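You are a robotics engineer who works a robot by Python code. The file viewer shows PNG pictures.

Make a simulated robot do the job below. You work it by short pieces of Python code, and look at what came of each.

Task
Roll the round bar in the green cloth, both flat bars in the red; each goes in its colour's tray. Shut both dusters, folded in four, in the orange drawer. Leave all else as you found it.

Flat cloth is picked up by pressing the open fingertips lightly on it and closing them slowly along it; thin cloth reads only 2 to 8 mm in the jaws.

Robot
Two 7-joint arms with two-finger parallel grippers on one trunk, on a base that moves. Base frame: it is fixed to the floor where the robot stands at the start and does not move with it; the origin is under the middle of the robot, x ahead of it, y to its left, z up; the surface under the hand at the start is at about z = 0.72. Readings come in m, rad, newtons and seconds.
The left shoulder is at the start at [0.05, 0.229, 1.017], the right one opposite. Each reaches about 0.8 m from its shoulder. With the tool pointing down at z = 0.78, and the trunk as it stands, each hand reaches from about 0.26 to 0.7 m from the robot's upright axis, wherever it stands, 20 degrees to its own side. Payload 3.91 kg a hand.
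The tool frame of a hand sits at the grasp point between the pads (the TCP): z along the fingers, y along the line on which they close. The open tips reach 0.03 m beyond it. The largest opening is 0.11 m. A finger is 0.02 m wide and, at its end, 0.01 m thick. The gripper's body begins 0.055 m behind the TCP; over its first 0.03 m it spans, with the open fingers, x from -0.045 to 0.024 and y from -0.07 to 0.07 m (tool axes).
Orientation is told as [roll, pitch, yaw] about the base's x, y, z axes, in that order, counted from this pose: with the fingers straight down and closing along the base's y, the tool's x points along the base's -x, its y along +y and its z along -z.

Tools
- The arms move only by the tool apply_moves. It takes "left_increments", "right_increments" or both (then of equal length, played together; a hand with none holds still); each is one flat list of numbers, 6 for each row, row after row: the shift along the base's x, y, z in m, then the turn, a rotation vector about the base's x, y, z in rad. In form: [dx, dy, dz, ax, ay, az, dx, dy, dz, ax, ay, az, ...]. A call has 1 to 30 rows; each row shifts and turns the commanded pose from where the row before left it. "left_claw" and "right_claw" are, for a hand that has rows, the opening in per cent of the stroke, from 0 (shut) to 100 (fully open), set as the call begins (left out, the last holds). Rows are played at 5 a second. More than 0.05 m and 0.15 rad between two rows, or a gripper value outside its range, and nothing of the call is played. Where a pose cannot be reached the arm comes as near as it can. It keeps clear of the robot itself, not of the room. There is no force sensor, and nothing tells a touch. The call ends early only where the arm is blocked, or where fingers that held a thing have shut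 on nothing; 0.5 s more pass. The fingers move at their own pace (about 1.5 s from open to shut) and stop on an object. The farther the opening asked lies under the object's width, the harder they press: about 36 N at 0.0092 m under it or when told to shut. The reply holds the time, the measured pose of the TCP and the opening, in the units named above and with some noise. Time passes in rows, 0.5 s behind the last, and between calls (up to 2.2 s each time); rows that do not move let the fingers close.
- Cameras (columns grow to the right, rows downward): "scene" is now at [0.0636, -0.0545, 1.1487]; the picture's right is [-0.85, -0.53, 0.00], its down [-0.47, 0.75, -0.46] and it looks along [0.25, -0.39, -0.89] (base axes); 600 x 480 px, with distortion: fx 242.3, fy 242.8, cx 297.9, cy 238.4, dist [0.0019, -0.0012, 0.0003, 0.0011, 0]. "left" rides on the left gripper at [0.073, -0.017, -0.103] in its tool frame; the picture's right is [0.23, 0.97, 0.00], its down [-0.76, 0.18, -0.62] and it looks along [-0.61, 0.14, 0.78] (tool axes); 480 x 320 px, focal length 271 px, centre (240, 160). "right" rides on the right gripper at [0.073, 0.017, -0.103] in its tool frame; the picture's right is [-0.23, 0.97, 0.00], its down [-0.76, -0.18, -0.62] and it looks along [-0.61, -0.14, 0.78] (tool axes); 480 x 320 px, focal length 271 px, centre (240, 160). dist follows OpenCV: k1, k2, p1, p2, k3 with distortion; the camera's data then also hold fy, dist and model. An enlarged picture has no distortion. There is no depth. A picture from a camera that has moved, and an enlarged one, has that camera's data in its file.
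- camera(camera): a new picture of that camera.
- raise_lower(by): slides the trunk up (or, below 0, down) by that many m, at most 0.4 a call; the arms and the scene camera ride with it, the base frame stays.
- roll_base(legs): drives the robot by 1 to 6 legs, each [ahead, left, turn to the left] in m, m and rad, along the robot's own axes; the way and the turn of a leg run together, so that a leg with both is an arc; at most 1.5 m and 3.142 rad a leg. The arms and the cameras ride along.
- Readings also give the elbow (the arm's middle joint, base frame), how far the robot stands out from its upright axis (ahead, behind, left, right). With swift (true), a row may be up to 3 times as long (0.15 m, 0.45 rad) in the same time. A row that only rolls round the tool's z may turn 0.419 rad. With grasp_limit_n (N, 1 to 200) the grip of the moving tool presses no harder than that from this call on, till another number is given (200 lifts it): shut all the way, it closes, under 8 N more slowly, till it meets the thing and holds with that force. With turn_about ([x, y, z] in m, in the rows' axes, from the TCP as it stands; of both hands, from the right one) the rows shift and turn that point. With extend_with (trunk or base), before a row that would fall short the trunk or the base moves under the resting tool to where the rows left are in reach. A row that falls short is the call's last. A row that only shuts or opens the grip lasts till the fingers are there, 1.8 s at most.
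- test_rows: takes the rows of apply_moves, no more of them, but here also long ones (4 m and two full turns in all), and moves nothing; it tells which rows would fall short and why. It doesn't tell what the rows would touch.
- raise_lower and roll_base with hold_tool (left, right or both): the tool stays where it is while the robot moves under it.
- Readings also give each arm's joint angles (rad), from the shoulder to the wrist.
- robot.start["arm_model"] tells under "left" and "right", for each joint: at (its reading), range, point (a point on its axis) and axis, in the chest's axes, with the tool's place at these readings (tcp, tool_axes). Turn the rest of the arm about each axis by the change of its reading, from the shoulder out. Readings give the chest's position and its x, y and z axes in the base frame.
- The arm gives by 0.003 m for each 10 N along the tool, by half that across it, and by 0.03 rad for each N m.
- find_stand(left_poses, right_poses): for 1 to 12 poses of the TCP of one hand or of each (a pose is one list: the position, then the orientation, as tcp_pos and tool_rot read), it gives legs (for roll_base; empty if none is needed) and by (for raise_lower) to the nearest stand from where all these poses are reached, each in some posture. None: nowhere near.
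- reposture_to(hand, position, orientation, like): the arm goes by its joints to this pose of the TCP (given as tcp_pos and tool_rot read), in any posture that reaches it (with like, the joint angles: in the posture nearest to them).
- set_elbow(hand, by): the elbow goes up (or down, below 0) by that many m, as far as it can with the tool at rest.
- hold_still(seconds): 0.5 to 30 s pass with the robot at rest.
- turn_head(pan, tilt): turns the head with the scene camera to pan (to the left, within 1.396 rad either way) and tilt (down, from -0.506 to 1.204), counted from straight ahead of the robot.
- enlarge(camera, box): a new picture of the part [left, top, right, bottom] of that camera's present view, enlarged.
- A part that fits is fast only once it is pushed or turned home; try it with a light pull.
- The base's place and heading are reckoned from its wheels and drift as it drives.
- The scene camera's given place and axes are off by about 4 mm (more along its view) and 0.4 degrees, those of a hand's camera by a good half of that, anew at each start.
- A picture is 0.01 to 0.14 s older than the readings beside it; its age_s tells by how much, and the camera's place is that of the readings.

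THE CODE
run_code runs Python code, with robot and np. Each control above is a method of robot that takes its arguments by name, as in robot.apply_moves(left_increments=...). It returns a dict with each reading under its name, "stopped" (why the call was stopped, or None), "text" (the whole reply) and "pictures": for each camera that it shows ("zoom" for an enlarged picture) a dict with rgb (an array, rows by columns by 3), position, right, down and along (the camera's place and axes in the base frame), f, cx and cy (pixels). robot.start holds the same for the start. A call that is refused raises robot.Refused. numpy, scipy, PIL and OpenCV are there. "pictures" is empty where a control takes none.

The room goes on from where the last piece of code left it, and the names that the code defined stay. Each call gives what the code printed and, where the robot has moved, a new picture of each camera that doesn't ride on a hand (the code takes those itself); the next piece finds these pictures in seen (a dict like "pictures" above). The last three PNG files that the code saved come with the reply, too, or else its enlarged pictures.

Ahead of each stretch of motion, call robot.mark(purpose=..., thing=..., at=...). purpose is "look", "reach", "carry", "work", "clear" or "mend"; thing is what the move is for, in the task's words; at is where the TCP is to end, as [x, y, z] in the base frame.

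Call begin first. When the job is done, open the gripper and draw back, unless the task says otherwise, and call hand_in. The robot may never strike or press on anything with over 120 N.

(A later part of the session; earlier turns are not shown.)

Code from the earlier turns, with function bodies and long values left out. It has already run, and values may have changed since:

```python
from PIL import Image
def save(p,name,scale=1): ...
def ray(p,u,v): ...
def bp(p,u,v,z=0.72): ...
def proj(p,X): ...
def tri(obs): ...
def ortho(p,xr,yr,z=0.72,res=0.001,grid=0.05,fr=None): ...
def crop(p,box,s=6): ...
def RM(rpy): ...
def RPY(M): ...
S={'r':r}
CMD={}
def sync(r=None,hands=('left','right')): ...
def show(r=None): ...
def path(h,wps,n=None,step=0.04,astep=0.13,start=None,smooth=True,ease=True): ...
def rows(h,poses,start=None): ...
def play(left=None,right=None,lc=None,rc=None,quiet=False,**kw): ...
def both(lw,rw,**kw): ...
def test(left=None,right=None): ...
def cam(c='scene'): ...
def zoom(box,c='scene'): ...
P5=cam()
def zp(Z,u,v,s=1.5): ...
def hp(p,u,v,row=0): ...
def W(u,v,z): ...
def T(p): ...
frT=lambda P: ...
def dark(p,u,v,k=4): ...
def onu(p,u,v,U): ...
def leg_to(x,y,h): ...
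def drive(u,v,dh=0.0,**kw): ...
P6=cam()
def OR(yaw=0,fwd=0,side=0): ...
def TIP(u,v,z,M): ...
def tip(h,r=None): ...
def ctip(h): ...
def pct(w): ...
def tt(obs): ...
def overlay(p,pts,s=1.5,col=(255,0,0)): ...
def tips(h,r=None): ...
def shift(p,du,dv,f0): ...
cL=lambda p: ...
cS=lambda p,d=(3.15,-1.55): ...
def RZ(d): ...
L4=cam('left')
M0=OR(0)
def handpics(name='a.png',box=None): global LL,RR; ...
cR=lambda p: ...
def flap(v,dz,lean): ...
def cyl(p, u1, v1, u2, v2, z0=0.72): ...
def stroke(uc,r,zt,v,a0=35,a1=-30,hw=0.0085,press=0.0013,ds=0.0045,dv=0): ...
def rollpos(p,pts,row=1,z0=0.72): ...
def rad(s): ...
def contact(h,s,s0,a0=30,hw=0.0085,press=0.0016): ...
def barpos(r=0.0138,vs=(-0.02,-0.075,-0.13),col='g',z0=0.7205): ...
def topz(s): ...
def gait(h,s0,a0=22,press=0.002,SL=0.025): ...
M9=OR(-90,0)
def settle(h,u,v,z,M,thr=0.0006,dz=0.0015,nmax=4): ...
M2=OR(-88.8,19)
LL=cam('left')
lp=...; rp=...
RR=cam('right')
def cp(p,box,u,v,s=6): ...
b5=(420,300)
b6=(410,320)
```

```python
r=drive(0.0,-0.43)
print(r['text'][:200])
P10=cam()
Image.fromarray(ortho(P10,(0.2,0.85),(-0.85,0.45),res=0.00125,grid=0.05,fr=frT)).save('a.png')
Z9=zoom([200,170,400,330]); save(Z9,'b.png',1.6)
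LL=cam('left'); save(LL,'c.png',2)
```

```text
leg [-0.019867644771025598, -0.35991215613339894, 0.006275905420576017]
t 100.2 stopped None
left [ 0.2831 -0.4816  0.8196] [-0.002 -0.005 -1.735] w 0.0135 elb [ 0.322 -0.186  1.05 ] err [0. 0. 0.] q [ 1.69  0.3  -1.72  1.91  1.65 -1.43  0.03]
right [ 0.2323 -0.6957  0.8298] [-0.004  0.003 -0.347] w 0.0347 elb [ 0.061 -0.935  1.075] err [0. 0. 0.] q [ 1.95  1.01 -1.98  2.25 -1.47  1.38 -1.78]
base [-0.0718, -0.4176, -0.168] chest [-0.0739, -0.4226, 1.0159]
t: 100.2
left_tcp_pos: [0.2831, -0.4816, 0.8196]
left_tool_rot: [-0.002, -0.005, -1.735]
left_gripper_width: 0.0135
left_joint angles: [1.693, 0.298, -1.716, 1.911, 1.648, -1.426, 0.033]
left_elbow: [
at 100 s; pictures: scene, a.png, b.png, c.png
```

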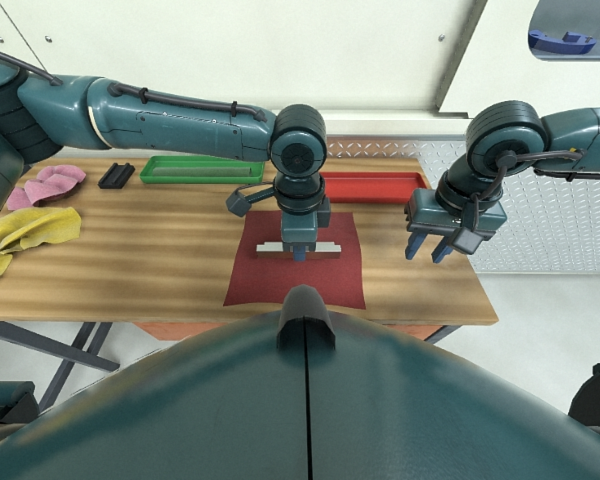

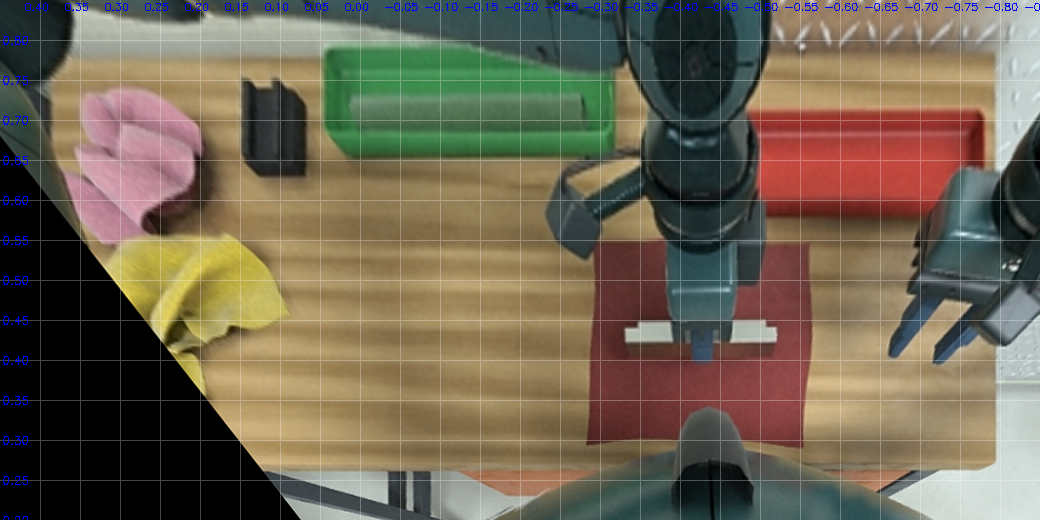

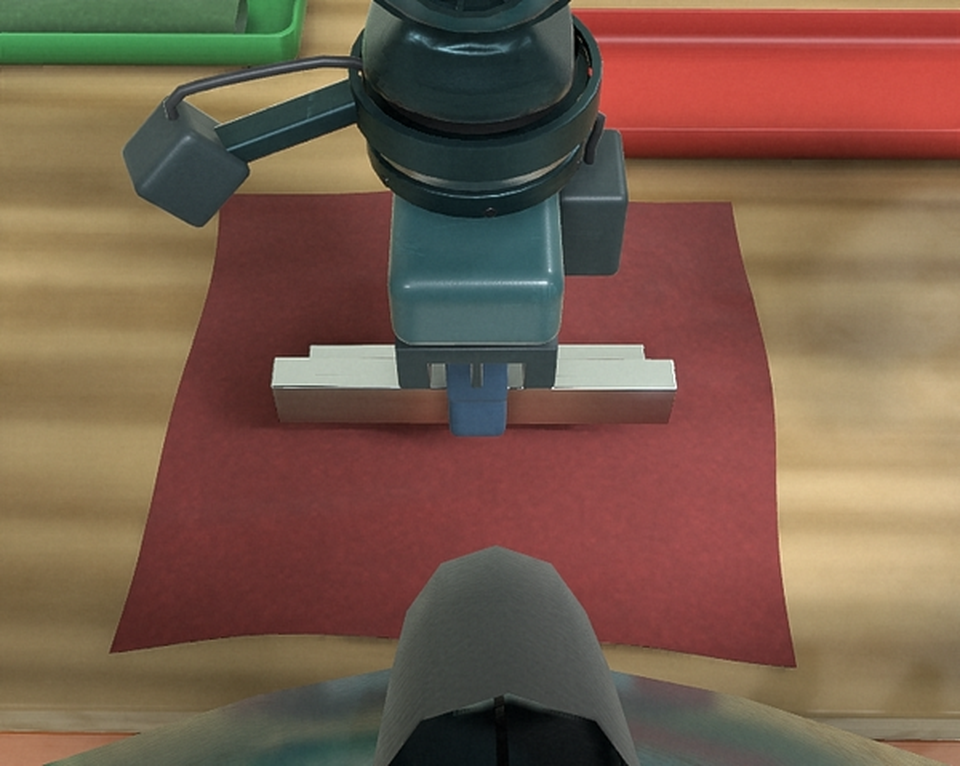

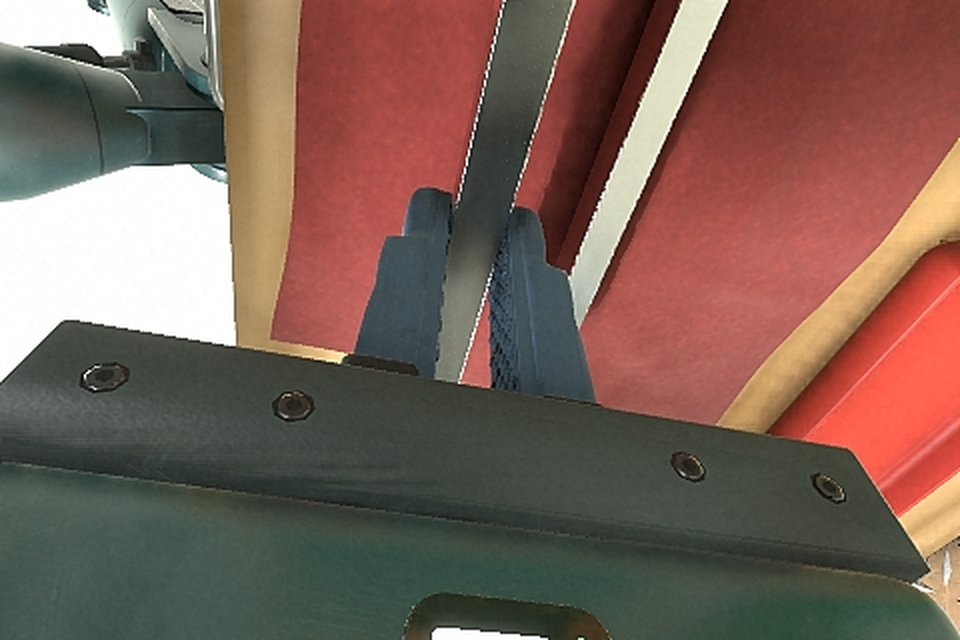

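```python
Lc=cL(LL)
print([T(bp(*hp(Lc,*uv),0.742)).round(4) for uv in [(682,2),(572,270),(727,2),(585,325)]])
print('cloth',[T(bp(*hp(Lc,*uv),0.7186)).round(4) for uv in [(301,2),(294,170),(272,339),(958,145),(830,292),(720,422)]])
b1=[T(bp(*zp(Z9,*uv,1.6),0.7435)) for uv in [(309,345),(644,345)]]
b2=[T(bp(*zp(Z9,*uv,1.6),0.8045)) for uv in [(274,358),(675,360)]]
print(np.round(b1,4),np.round(b2,4),tip('left'))
print('corners',[T(bp(*zp(Z9,*uv,1.6),0.721)).round(4) for uv in [(110,652),(796,667),(219,196),(731,202)]])
```

```text
[array([ 0.4127, -0.3592,  0.742 ]), array([ 0.4148, -0.4543,  0.742 ]), array([ 0.4253, -0.356 ,  0.742 ]), array([ 0.4302, -0.4795,  0.742 ])]
cloth [array([ 0.3001, -0.3913,  0.7186]), array([ 0.3005, -0.4508,  0.7186]), array([ 0.2937, -0.5435,  0.7186]), array([ 0.5458, -0.3781,  0.7186]), array([ 0.543 , -0.4501,  0.7186]), array([ 0.5412, -0.5442,  0.7186])]
[[ 0.4292 -0.3515  0.7435]
 [ 0.4308 -0.5033  0.7435]] [[ 0.3761 -0.3499  0.8045]
 [ 0.3767 -0.5036  0.8045]] [ 0.36584089 -0.42229176  0.78960043]
corners [array([ 0.2927, -0.2835,  0.721 ]), array([ 0.2893, -0.5539,  0.721 ]), array([ 0.5454, -0.2901,  0.721 ]), array([ 0.5438, -0.5612,  0.721 ])]
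at 100 s; pictures: none, as the robot has not moved
```

```python
M9b=OR(-89.5,0)
play(path('left',[TIP(0.389,-0.4225,0.758,M9b),TIP(0.392,-0.4225,0.7285,M9b)],step=0.018),quiet=True)
print(tip('left'))
z=settle('left',0.392,-0.4225,0.7265,M9b)
LL=cam('left'); save(LL,'c.png',2)
```

```text
[ 0.39243146 -0.42253373  0.7282003 ]
0.7265 0.6
at 102 s; pictures: scene, c.png
```

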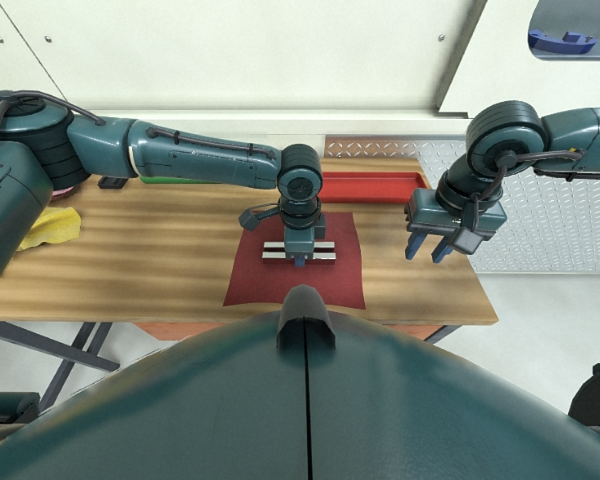

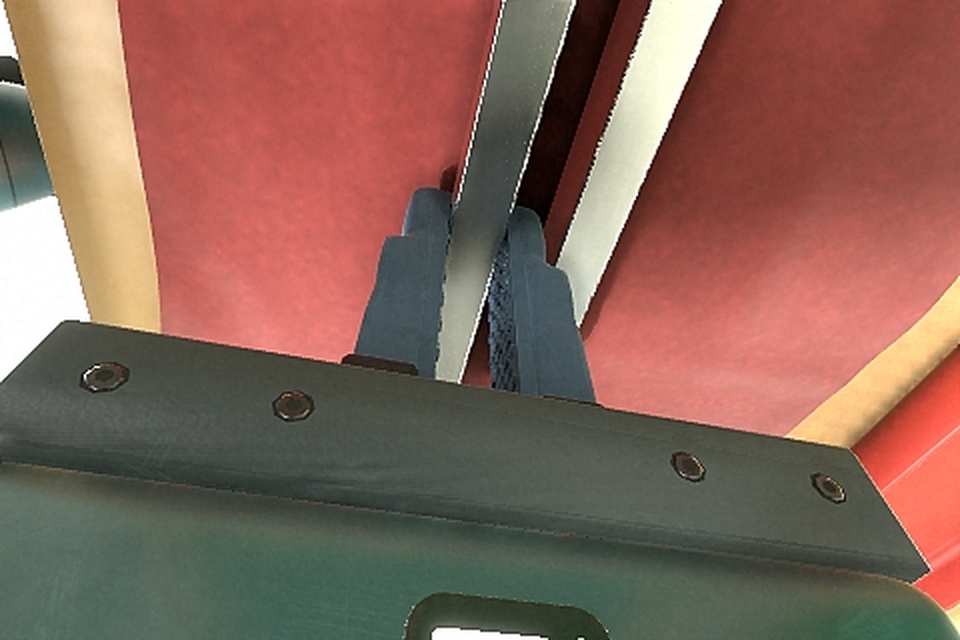

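```python
robot.mark(purpose="work",thing="both flat bars",at=list(TIP(0.4065,-0.4225,0.7215,M9b)[0]))
play([TIP(0.392,-0.4225,0.7268,M9b)],lc=pct(0.0195),quiet=True)
play(path('left',[TIP(0.3922,-0.4225,0.749,M9b)],n=2),quiet=True)
play(path('left',[TIP(0.4065,-0.4225,0.749,M9b)],n=2),lc=pct(0.056),quiet=True)
print(S['r']['left_gripper_width'])
LL=cam('left'); save(LL,'a.png',2)
play(path('left',[TIP(0.4065,-0.4225,0.7215,M9b)],n=3),quiet=True)
print(tip('left'))
play([CMD['left']],lc=pct(0.038),quiet=True)
play([CMD['left']],lc=pct(0.024))
LL=cam('left'); save(LL,'c.png',2)
```

```text
0.0554
[ 0.4065725 -0.4225647  0.7209003]
t 106.7 stopped None
left [ 0.3231 -0.4894  0.7508] [-0.002 -0.004 -1.744] w 0.0277 elb [ 0.325 -0.196  1.011] err [ 0.1 -0.1 -0.7] q [ 1.55  0.26 -1.8   1.73  1.52 -1.34 -0.1 ]
right [ 0.2322 -0.6961  0.8297] [-0.004  0.001 -0.347] w 0.0347 elb [ 0.062 -0.936  1.079] err [-0.1 -0.4 -0.1] q [ 1.94  1.01 -1.99  2.25 -1.48  1.37 -1.78]
base [-0.0719, -0.4178, -0.168] chest [-0.0742, -0.4232, 1.0213]
at 107 s; pictures: scene, a.png, c.png
```

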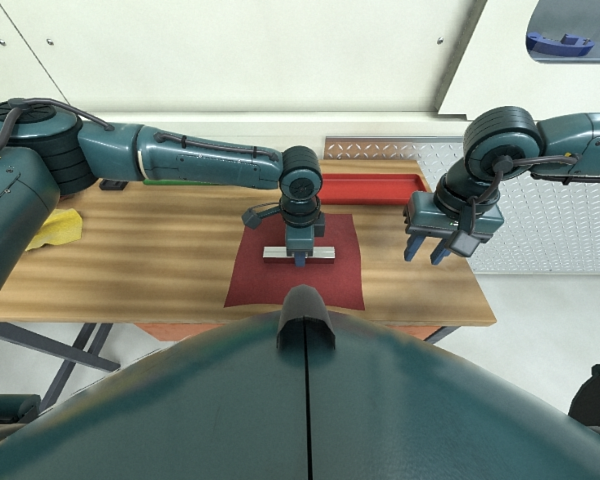

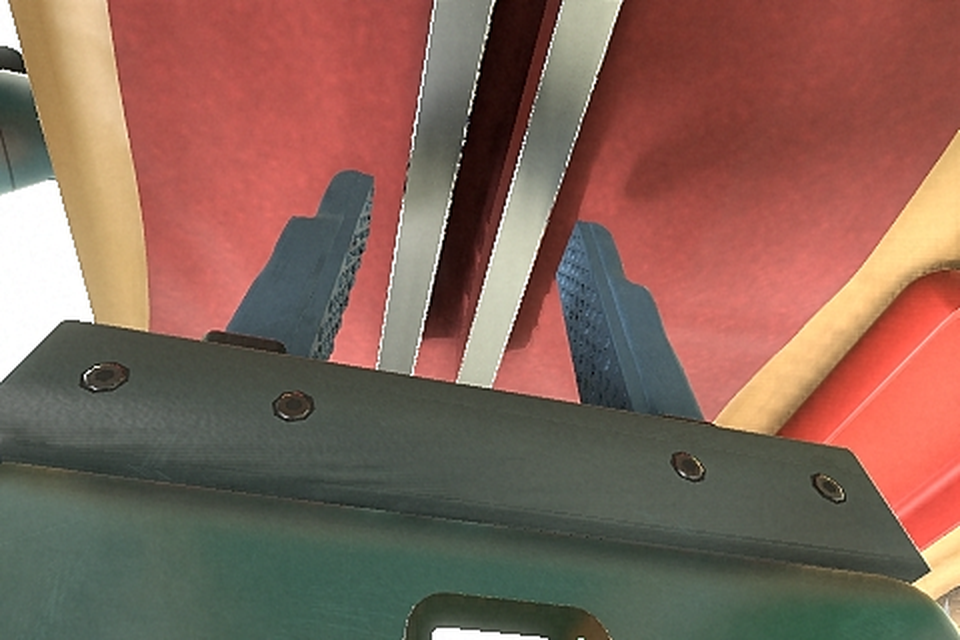

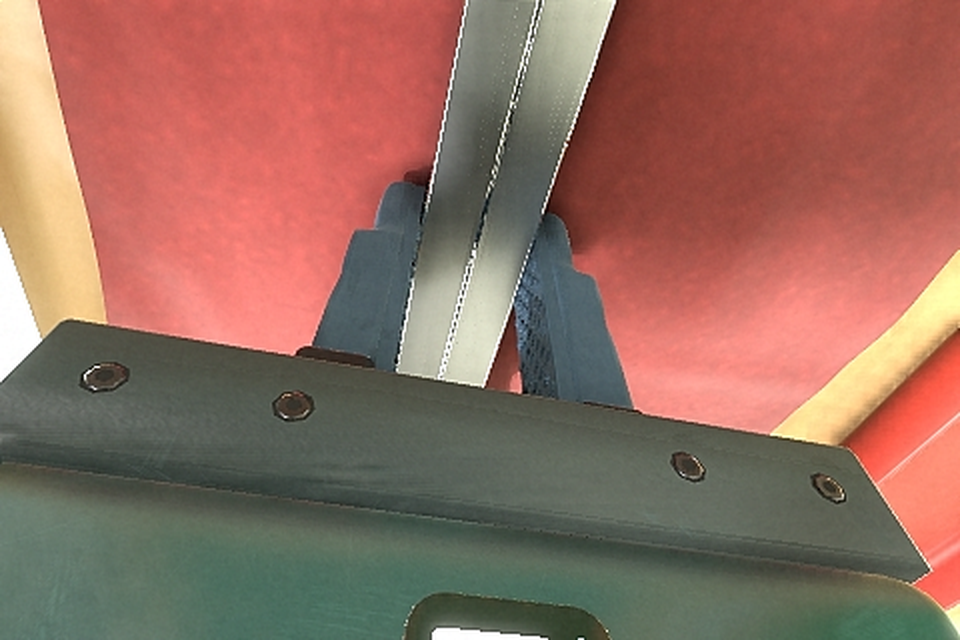

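```python
robot.mark(purpose="reach",thing="red cloth",at=list(TIP(0.311,-0.318,0.7174,M0)[0]))
play([CMD['left']],lc=pct(0.04),quiet=True)
lw=[TIP(0.4065,-0.4215,0.76,M9b),TIP(0.355,-0.35,0.766,OR(-35)),TIP(0.312,-0.317,0.733,M0)]
rw=[TIP(0.325,-0.58,0.775,OR(-4)),TIP(0.310,-0.507,0.735,M0)]
lp,rp=both(lw,rw)
print(test(lp,rp))
play(lp,rp,rc=pct(0.04))
handpics('a.png')
```

```text
every row is in reach
t 110.8 stopped None
left [ 0.249  -0.3686  0.7626] [ 0.004 -0.004 -0.181] w 0.0399 elb [ 0.299 -0.081  1.021] err [-0.2 -0.2 -0.4] q [ 1.59  0.65 -1.86  2.27  1.4  -1.35  1.63]
right [ 0.2131 -0.5549  0.765 ] [-0.002  0.002 -0.187] w 0.0396 elb [ 0.188 -0.835  1.06 ] err [ 0.4 -0.   0. ] q [ 1.74  0.5  -1.98  2.24 -1.66  1.22 -1.4 ]
base [-0.0719, -0.4178, -0.168] chest [-0.0742, -0.4233, 1.0208]
at 111 s; pictures: scene, a.png
```

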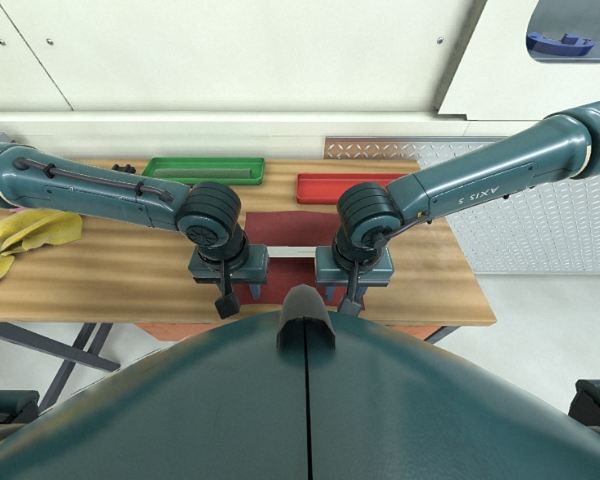

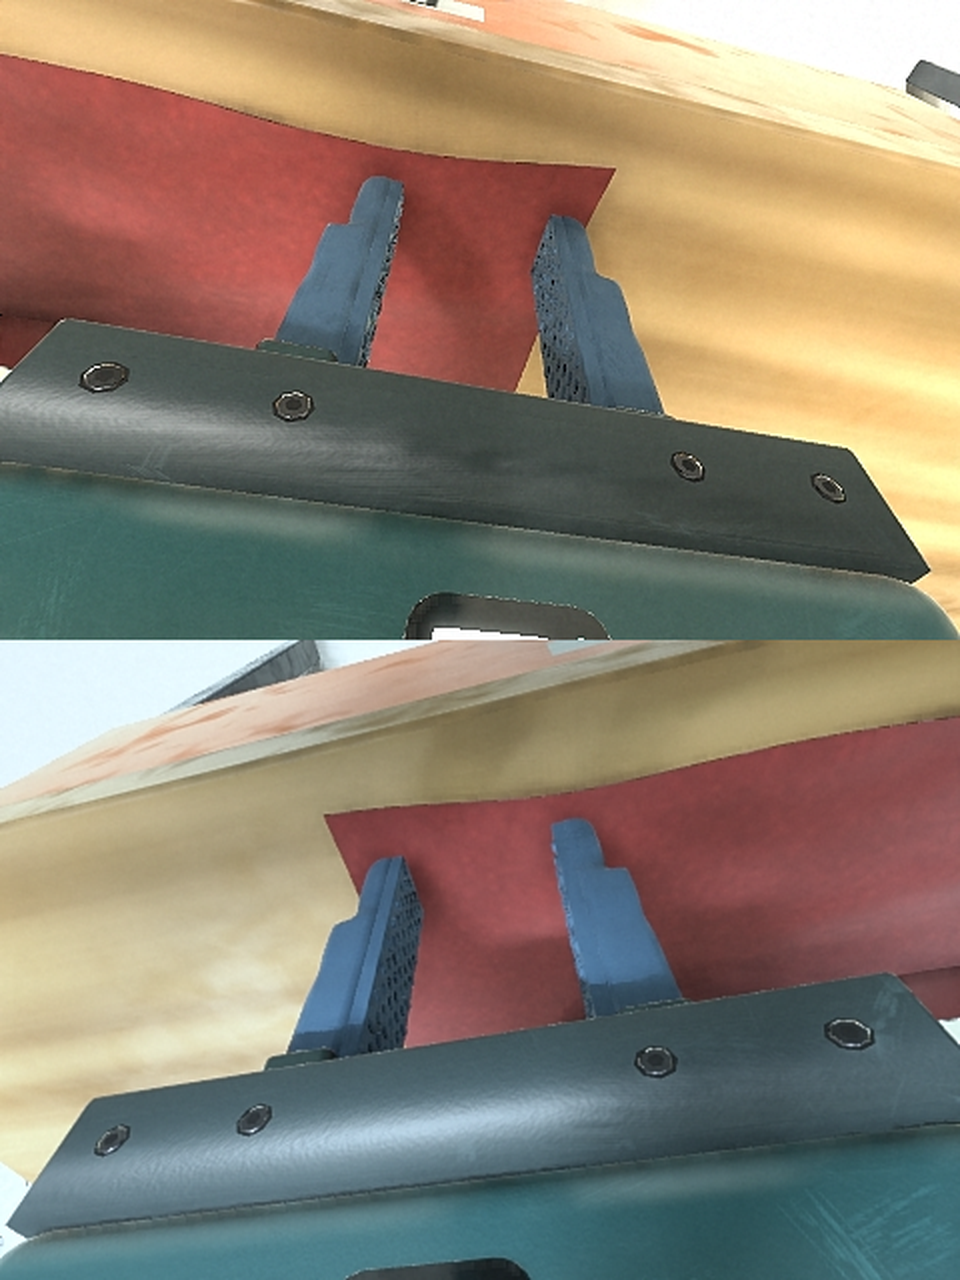

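```python
eL=[T(bp(*hp(cL(LL),*uv),0.7186)) for uv in [(615,168),(540,164),(400,152)]]
eR=[T(bp(*hp(cR(RR),*uv,1),0.7205)) for uv in [(324,815),(420,807),(570,795)]]
print(np.round(eL,4),np.round(eR,4))
def press2(pl,pr,Ml,Mr,zl=0.7174,zr=0.7196,n=3):
    play(path('left',[TIP(pl[0],pl[1],zl,Ml)],n=n) if pl is not None else None,path('right',[TIP(pr[0],pr[1],zr,Mr)],n=n) if pr is not None else None,quiet=True)
    for k in range(3):
        el=tip('left')[2]-zl if pl is not None else 0.0012; er=tip('right')[2]-zr if pr is not None else 0.0012
        print('press',round(zl,4),round(el*1e3,1),round(zr,4),round(er*1e3,1))
        if el>0.0005 and er>0.0005: break
        if el<=0.0005: zl-=0.0013
        if er<=0.0005: zr-=0.0013
        play([TIP(pl[0],pl[1],zl,Ml)] if pl is not None else None,[TIP(pr[0],pr[1],zr,Mr)] if pr is not None else None,quiet=True)
    if el>0.002: zl+=el-0.0013
    if er>0.002: zr+=er-0.0013
    return zl,zr
def close2(pl,pr,Ml,Mr,zl,zr,w0=0.04,dl=(0,-1),dr=(0,1),frac=0.42,steps=3):
    for k in range(1,steps+1):
        w=w0*(1-k/steps); d=frac*(w0-w)
        play([TIP(pl[0]+dl[0]*d,pl[1]+dl[1]*d,zl,Ml)] if pl is not None else None,[TIP(pr[0]+dr[0]*d,pr[1]+dr[1]*d,zr,Mr)] if pr is not None else None,
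             lc=pct(w) if pl is not None else None,rc=pct(w) if pr is not None else None,quiet=True)
    print('widths',S['r']['left_gripper_width'],S['r']['right_gripper_width'])
pl=(max(eL[1][0],eL[2][0])+0.005,eL[0][1]-0.044); pr=(max(eR[1][0],eR[2][0])+0.005,eR[0][1]+0.044)
print(pl,pr)
robot.mark(purpose="work",thing="red cloth",at=list(TIP(0.445,-0.335,0.733,OR(0,-40))[0]))
zl,zr=press2(pl,pr,M0,M0)
close2(pl,pr,M0,M0,zl,zr)
print(tip('left'),tip('right'))
handpics('a.png',[90,20,390,220])
```

```text
[[ 0.2908 -0.2801  0.7186]
 [ 0.2945 -0.3012  0.7186]
 [ 0.3    -0.3401  0.7186]] [[ 0.2893 -0.5499  0.7205]
 [ 0.2934 -0.5222  0.7205]
 [ 0.2998 -0.4801  0.7205]]
(np.float64(0.30497917294405663), np.float64(-0.3240900497257562)) (np.float64(0.3047959674371132), np.float64(-0.5058957219316276))
press 0.7174 1.3 0.7196 1.8
widths 0.0023 0.002
[ 0.30489143 -0.34094551  0.7186003 ] [ 0.30506222 -0.48944312  0.72150037]
at 114 s; pictures: scene, a.png
```

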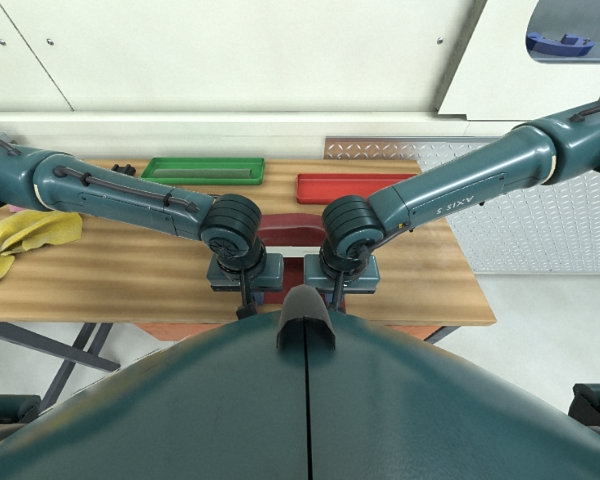

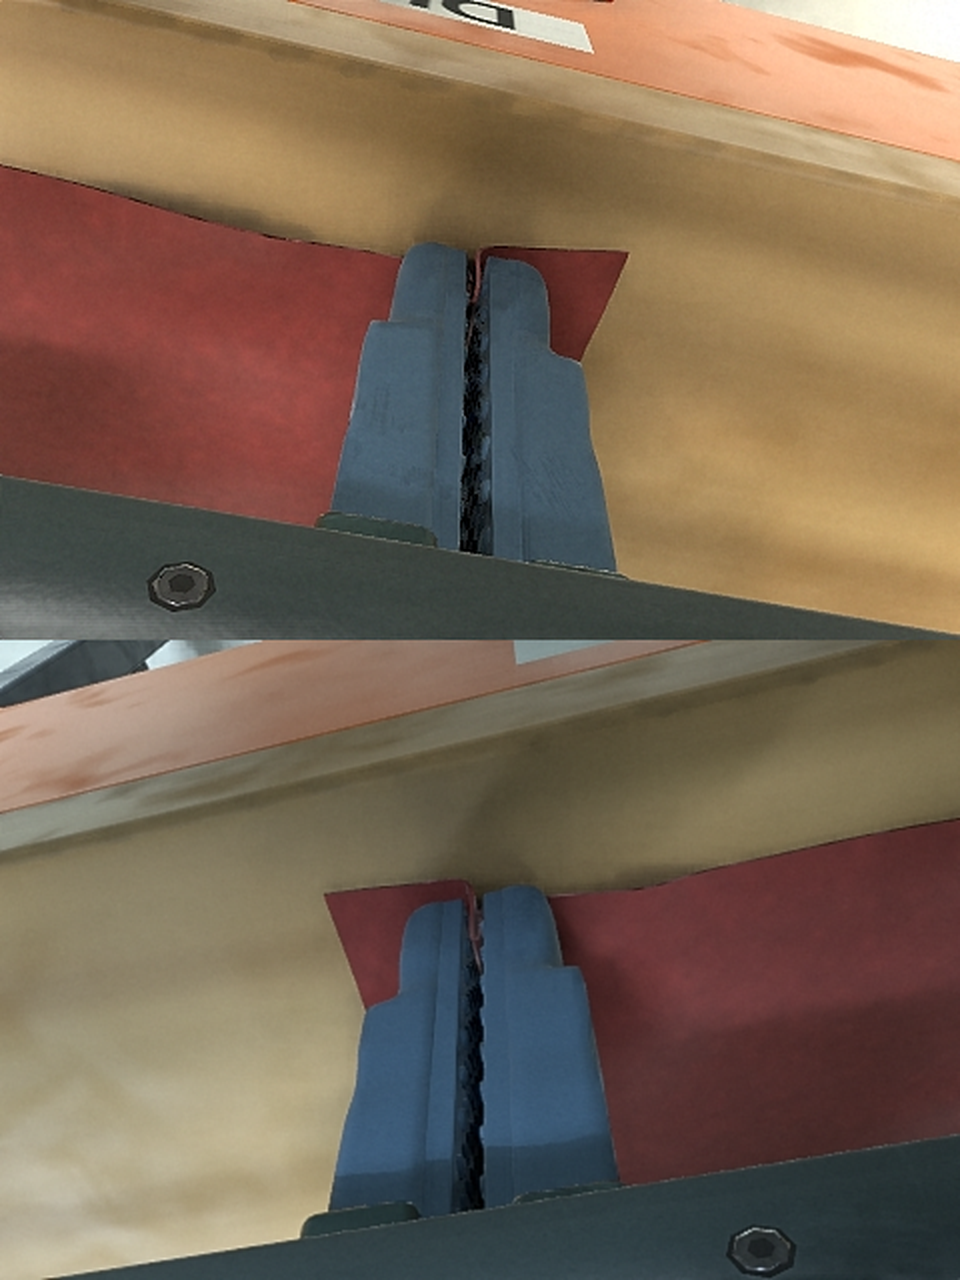

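```python
def arc(v,dz,pts):
    return [TIP(u,v,z+dz,OR(0,l)) for u,z,l in pts]
pts=[(0.32,0.75,-3),(0.36,0.778,-14),(0.402,0.779,-28),(0.426,0.759,-37),(0.433,0.7405,-40)]
lp,rp=both(arc(-0.339,0,pts),arc(-0.491,0.0025,pts),step=0.018,astep=0.11)
print(len(lp),test(lp,rp))
play(lp,rp)
Z9=zoom([200,170,400,310]); save(Z9,'b.png',1.6)
handpics('a.png')
```

```text
13 every row is in reach
t 117.6 stopped None
left [ 0.3826 -0.4156  0.7639] [-0.004  0.693 -0.183] w 0.0023 elb [ 0.321 -0.206  0.977] err [-0.6 -0.1  0.4] q [ 1.43  0.23 -1.72  1.02  2.04 -1.84  0.8 ]
right [ 0.3547 -0.5654  0.7663] [ 0.003  0.696 -0.185] w 0.002 elb [ 0.231 -0.747  0.99 ] err [-0.8 -0.4  0.3] q [ 1.48  0.18 -1.81  1.   -1.    1.78 -2.32]
base [-0.0719, -0.4178, -0.168] chest [-0.0741, -0.4231, 1.0237]
at 118 s; pictures: scene, b.png, a.png
```

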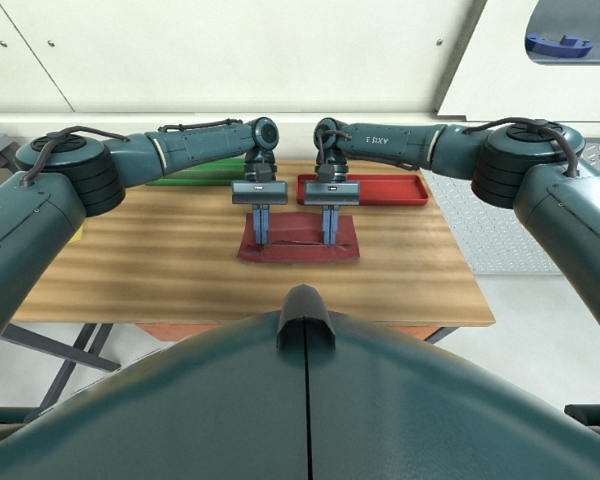

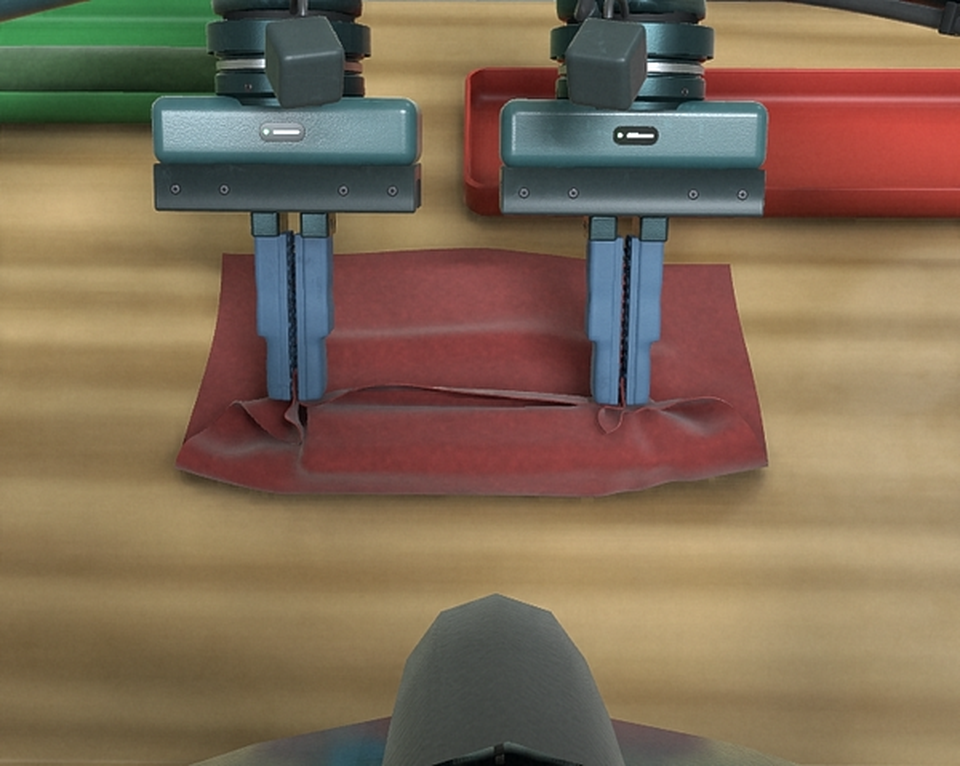

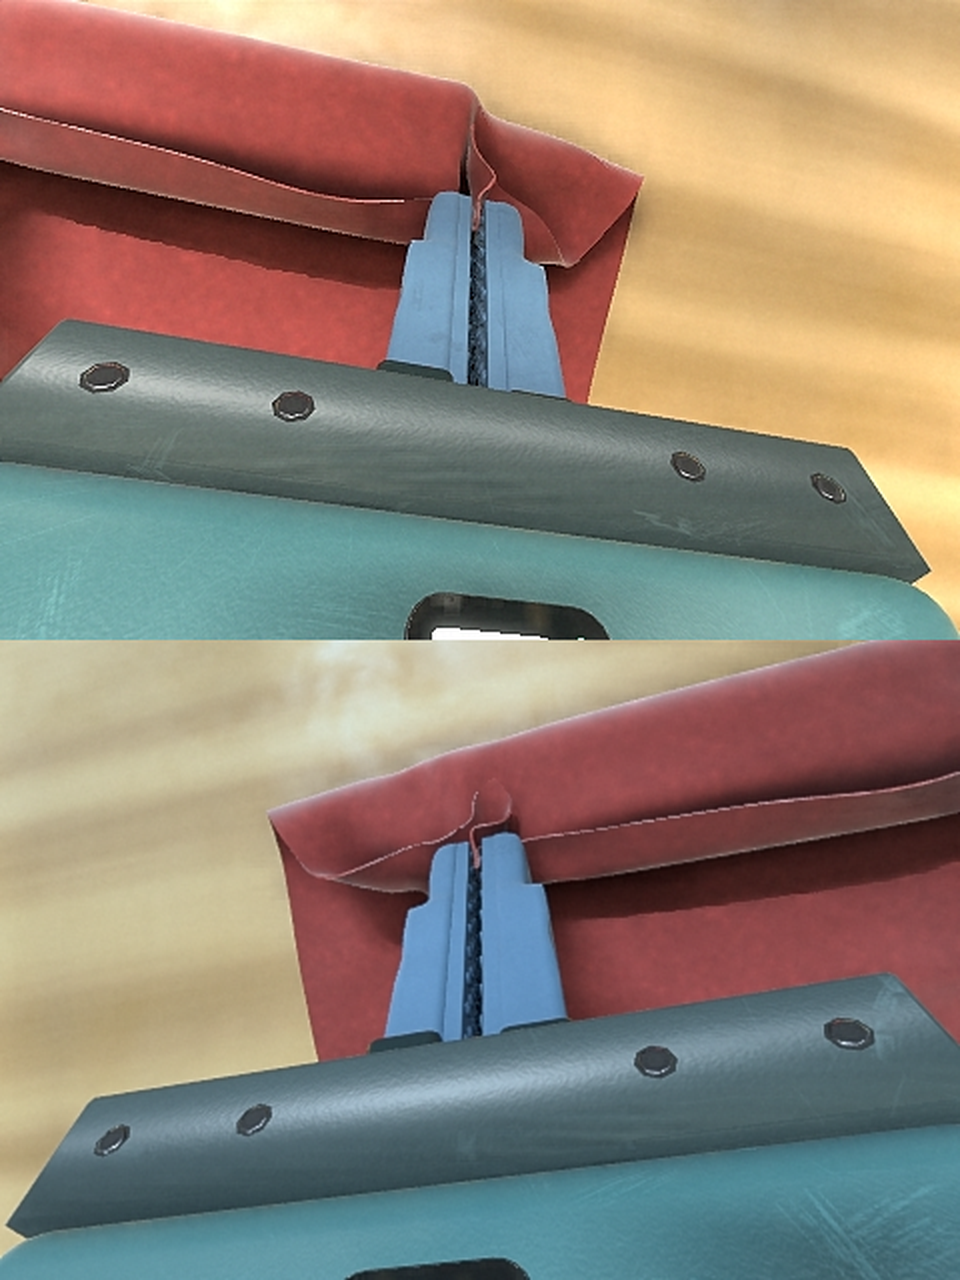

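```python
robot.mark(purpose="reach",thing="red cloth",at=list(TIP(0.54,-0.328,0.7174,M0)[0]))
play([CMD['left']],[CMD['right']],lc=pct(0.026),rc=pct(0.026),quiet=True)
lp,rp=both([TIP(0.458,-0.338,0.745,OR(0,-37)),TIP(0.505,-0.332,0.757,OR(0,-15)),TIP(0.538,-0.328,0.74,M0)],[TIP(0.458,-0.492,0.747,OR(0,-37)),TIP(0.505,-0.503,0.759,OR(0,-15)),TIP(0.538,-0.512,0.742,M0)],step=0.025)
play(lp,rp,lc=pct(0.04),rc=pct(0.04))
Z9=zoom([200,170,400,310]); save(Z9,'b.png',1.6)
handpics('a.png')
```

```text
t 124.8 stopped None
left [ 0.4694 -0.4207  0.7692] [ 0.     0.003 -0.187] w 0.0403 elb [ 0.322 -0.164  1.011] err [-0.  -0.4 -0.8] q [ 1.54  0.37 -1.73  1.31  1.59 -1.4   0.93]
right [ 0.4364 -0.6016  0.7726] [-0.002  0.002 -0.183] w 0.0403 elb [ 0.216 -0.792  1.036] err [ 0.4 -0.4  0.6] q [ 1.63  0.34 -1.87  1.31 -1.44  1.32 -2.18]
base [-0.0719, -0.4178, -0.168] chest [-0.0739, -0.4231, 1.0237]
at 125 s; pictures: scene, b.png, a.png
```

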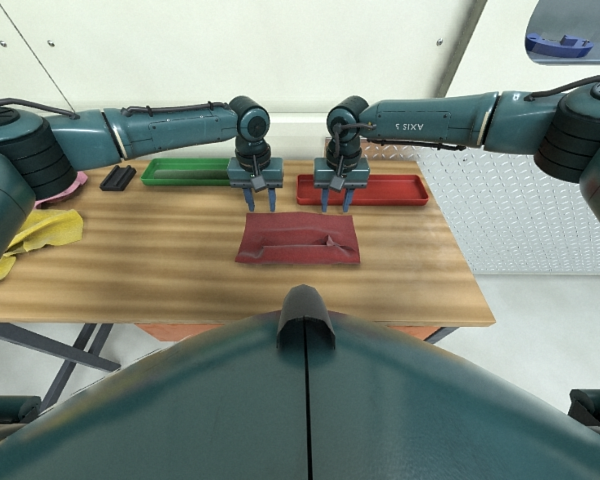

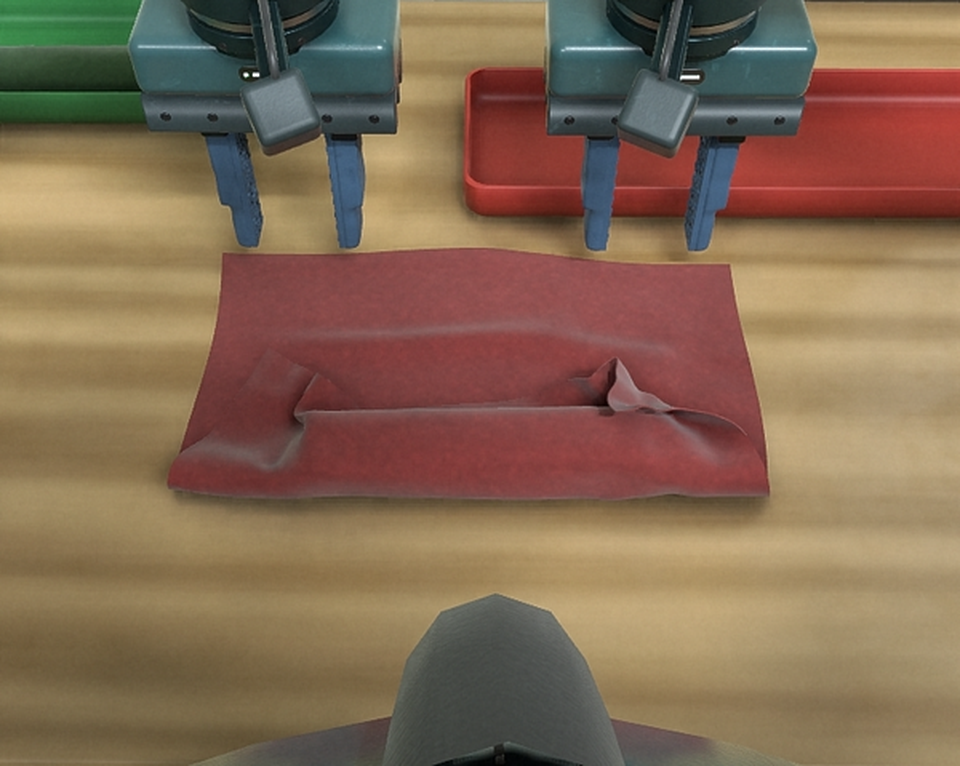

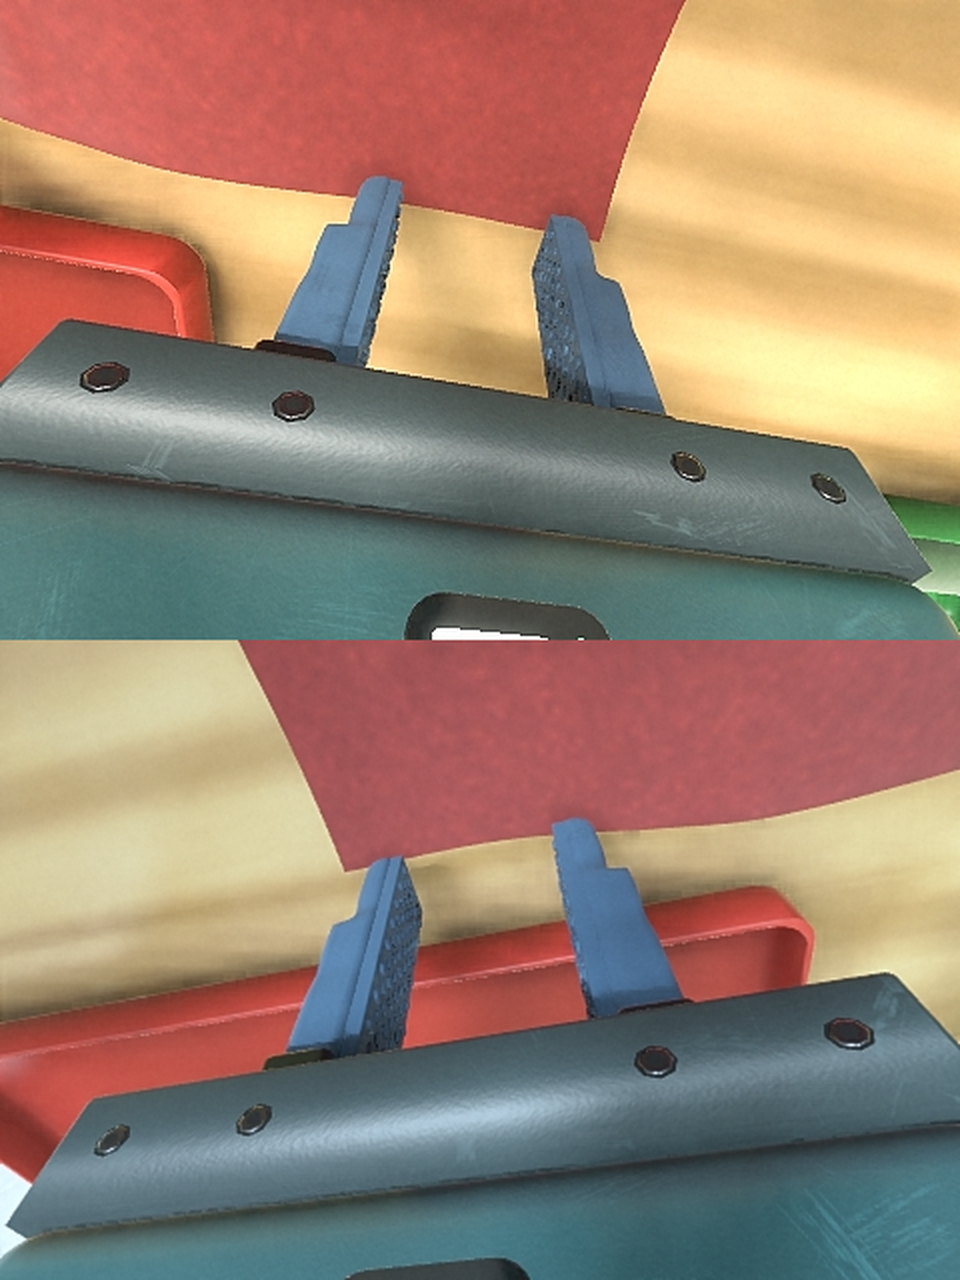

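```python
eL=[T(bp(*hp(cL(LL),*uv),0.7186)) for uv in [(602,241),(520,224),(410,205),(340,194)]]
eR=[T(bp(*hp(cR(RR),*uv,1),0.7205)) for uv in [(344,871),(430,853),(540,835),(620,829)]]
print(np.round(eL,4),np.round(eR,4))
print('bundle',[T(bp(*zp(Z9,*uv,1.6),0.745)).round(4) for uv in [(330,410),(590,405)]],[T(bp(*zp(Z9,*uv,1.6),0.722)).round(4) for uv in [(330,497),(590,499)]])
pl=(min(eL[1][0],eL[2][0])-0.005,eL[0][1]-0.042); pr=(min(eR[1][0],eR[2][0])-0.005,eR[0][1]+0.042)
print(pl,pr)
robot.mark(purpose="work",thing="red cloth",at=list(TIP(0.37,-0.345,0.733,OR(0,35))[0]))
zl,zr=press2(pl,pr,M0,M0)
close2(pl,pr,M0,M0,zl,zr)
print(tip('left'),tip('right'))
handpics('a.png',[90,20,390,220])
```

```text
[[ 0.5433 -0.2836  0.7186]
 [ 0.5433 -0.3113  0.7186]
 [ 0.5446 -0.3464  0.7186]
 [ 0.5457 -0.3678  0.7186]] [[ 0.5394 -0.5596  0.7205]
 [ 0.5395 -0.5306  0.7205]
 [ 0.5414 -0.4956  0.7205]
 [ 0.545  -0.4713  0.7205]]
bundle [array([ 0.4245, -0.3614,  0.745 ]), array([ 0.4286, -0.4797,  0.745 ])] [array([ 0.3926, -0.3619,  0.722 ]), array([ 0.3927, -0.4796,  0.722 ])]
(np.float64(0.5383251441710699), np.float64(-0.3256172951317424)) (np.float64(0.5345212330536401), np.float64(-0.5176220811816565))
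press 0.7174 1.0 0.7196 2.4
widths 0.0069 0.002
[ 0.53773039 -0.34212618  0.71840006] [ 0.53418767 -0.50164153  0.72200039]
at 128 s; pictures: scene, a.png
```

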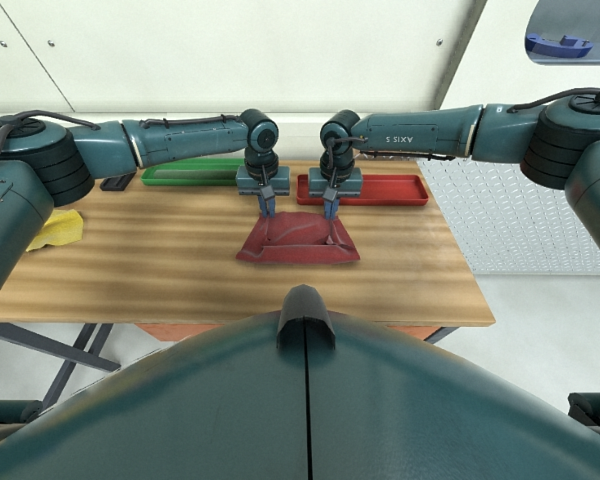

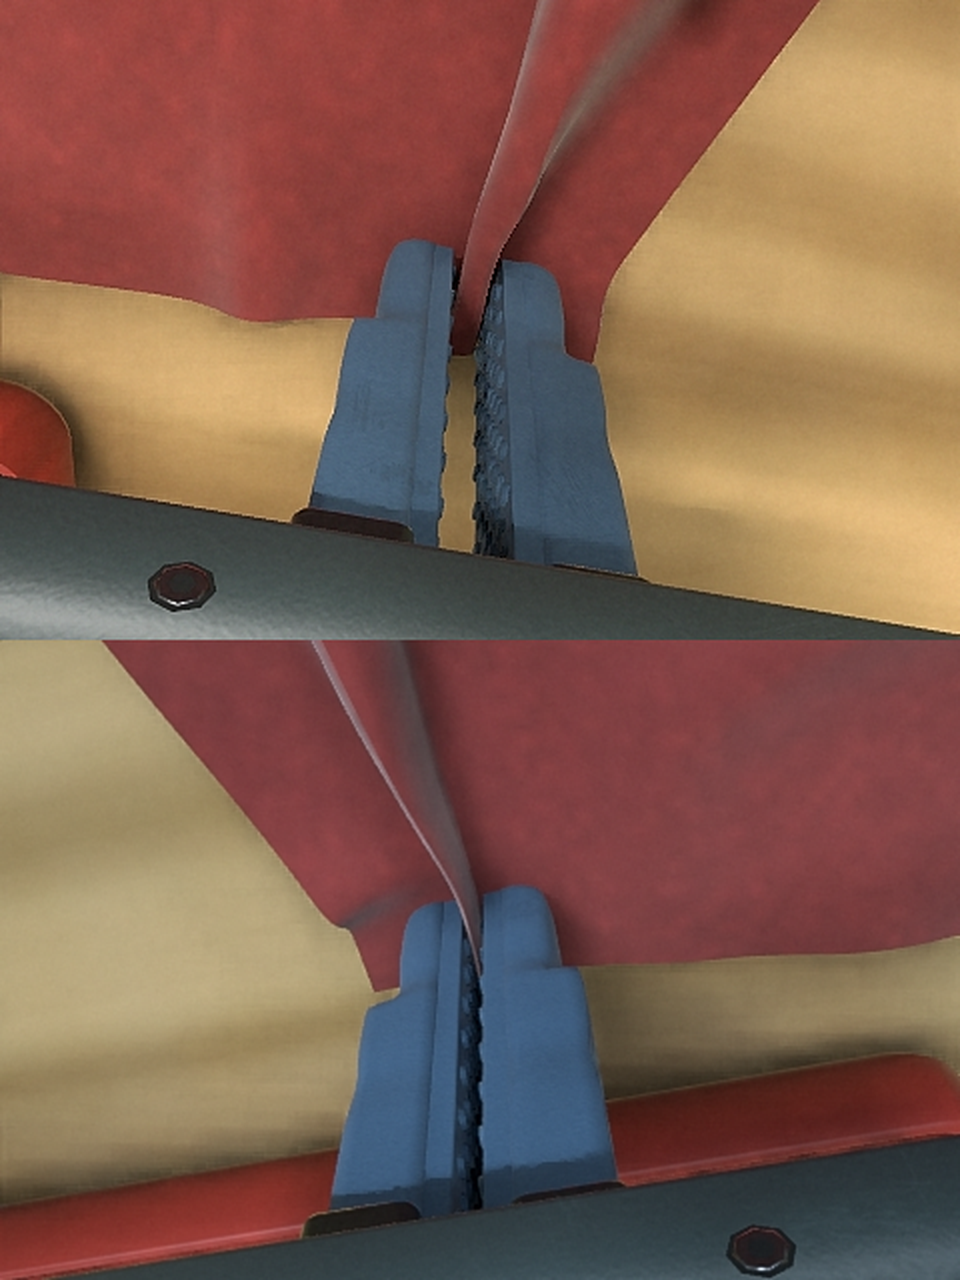

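```python
for ln in (35,28,20):
    pts=[(0.52,0.76,0.05*ln),(0.47,0.80,0.25*ln),(0.415,0.808,0.5*ln),(0.373,0.775,0.8*ln),(0.364,0.731,ln)]
    lp,rp=both(arc(-0.340,0,pts),arc(-0.503,0.003,pts),step=0.022,astep=0.11)
    t=test(lp,rp); print(ln,len(lp),t[:300])
    if t.startswith('every'): break
play(lp[:4],rp[:4])
```

```text
35 15 every row is in reach
t 129.5 stopped None
left [ 0.4398 -0.4264  0.8002] [ 0.004 -0.054 -0.185] w 0.0069 elb [ 0.319 -0.147  1.025] err [-0.   0.3 -0.6] q [ 1.58  0.43 -1.7   1.52  1.54 -1.43  1.08]
right [ 0.4095 -0.588   0.8048] [ 0.    -0.056 -0.185] w 0.002 elb [ 0.206 -0.808  1.058] err [-0.2 -0.2 -0.1] q [ 1.7   0.4  -1.85  1.52 -1.48  1.32 -2.02]
base [-0.0719, -0.4178, -0.168] chest [-0.0737, -0.4231, 1.0237]
at 130 s; pictures: scene
```

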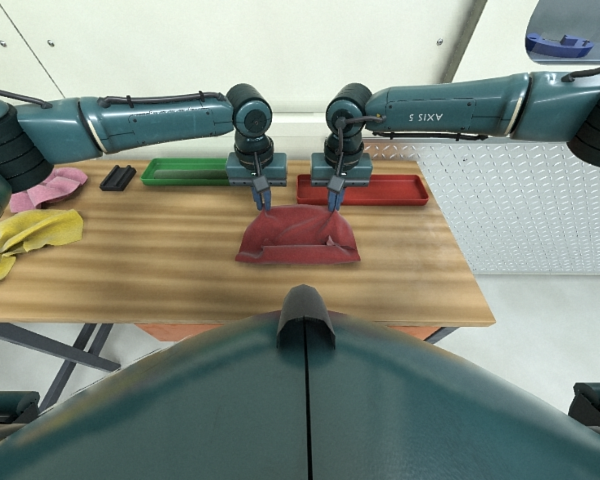

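```python
play(lp[4:],rp[4:])
Z9=zoom([200,190,400,330]); save(Z9,'b.png',1.6)
handpics('a.png')
```

```text
t 132.5 stopped None
left [ 0.2792 -0.3974  0.7551] [ 0.    -0.612 -0.183] w 0.0069 elb [ 0.314 -0.126  0.995] err [-0.  -0.  -0.5] q [ 1.52  0.49 -2.    2.41  0.64 -1.57  2.04]
right [ 0.2485 -0.5574  0.7586] [ 0.005 -0.614 -0.188] w 0.002 elb [ 0.211 -0.8    1.043] err [-1.1  0.2  0. ] q [ 1.7   0.36 -2.12  2.4  -2.41  1.49 -0.92]
base [-0.0719, -0.4178, -0.168] chest [-0.0741, -0.4232, 1.0167]
at 133 s; pictures: scene, b.png, a.png
```

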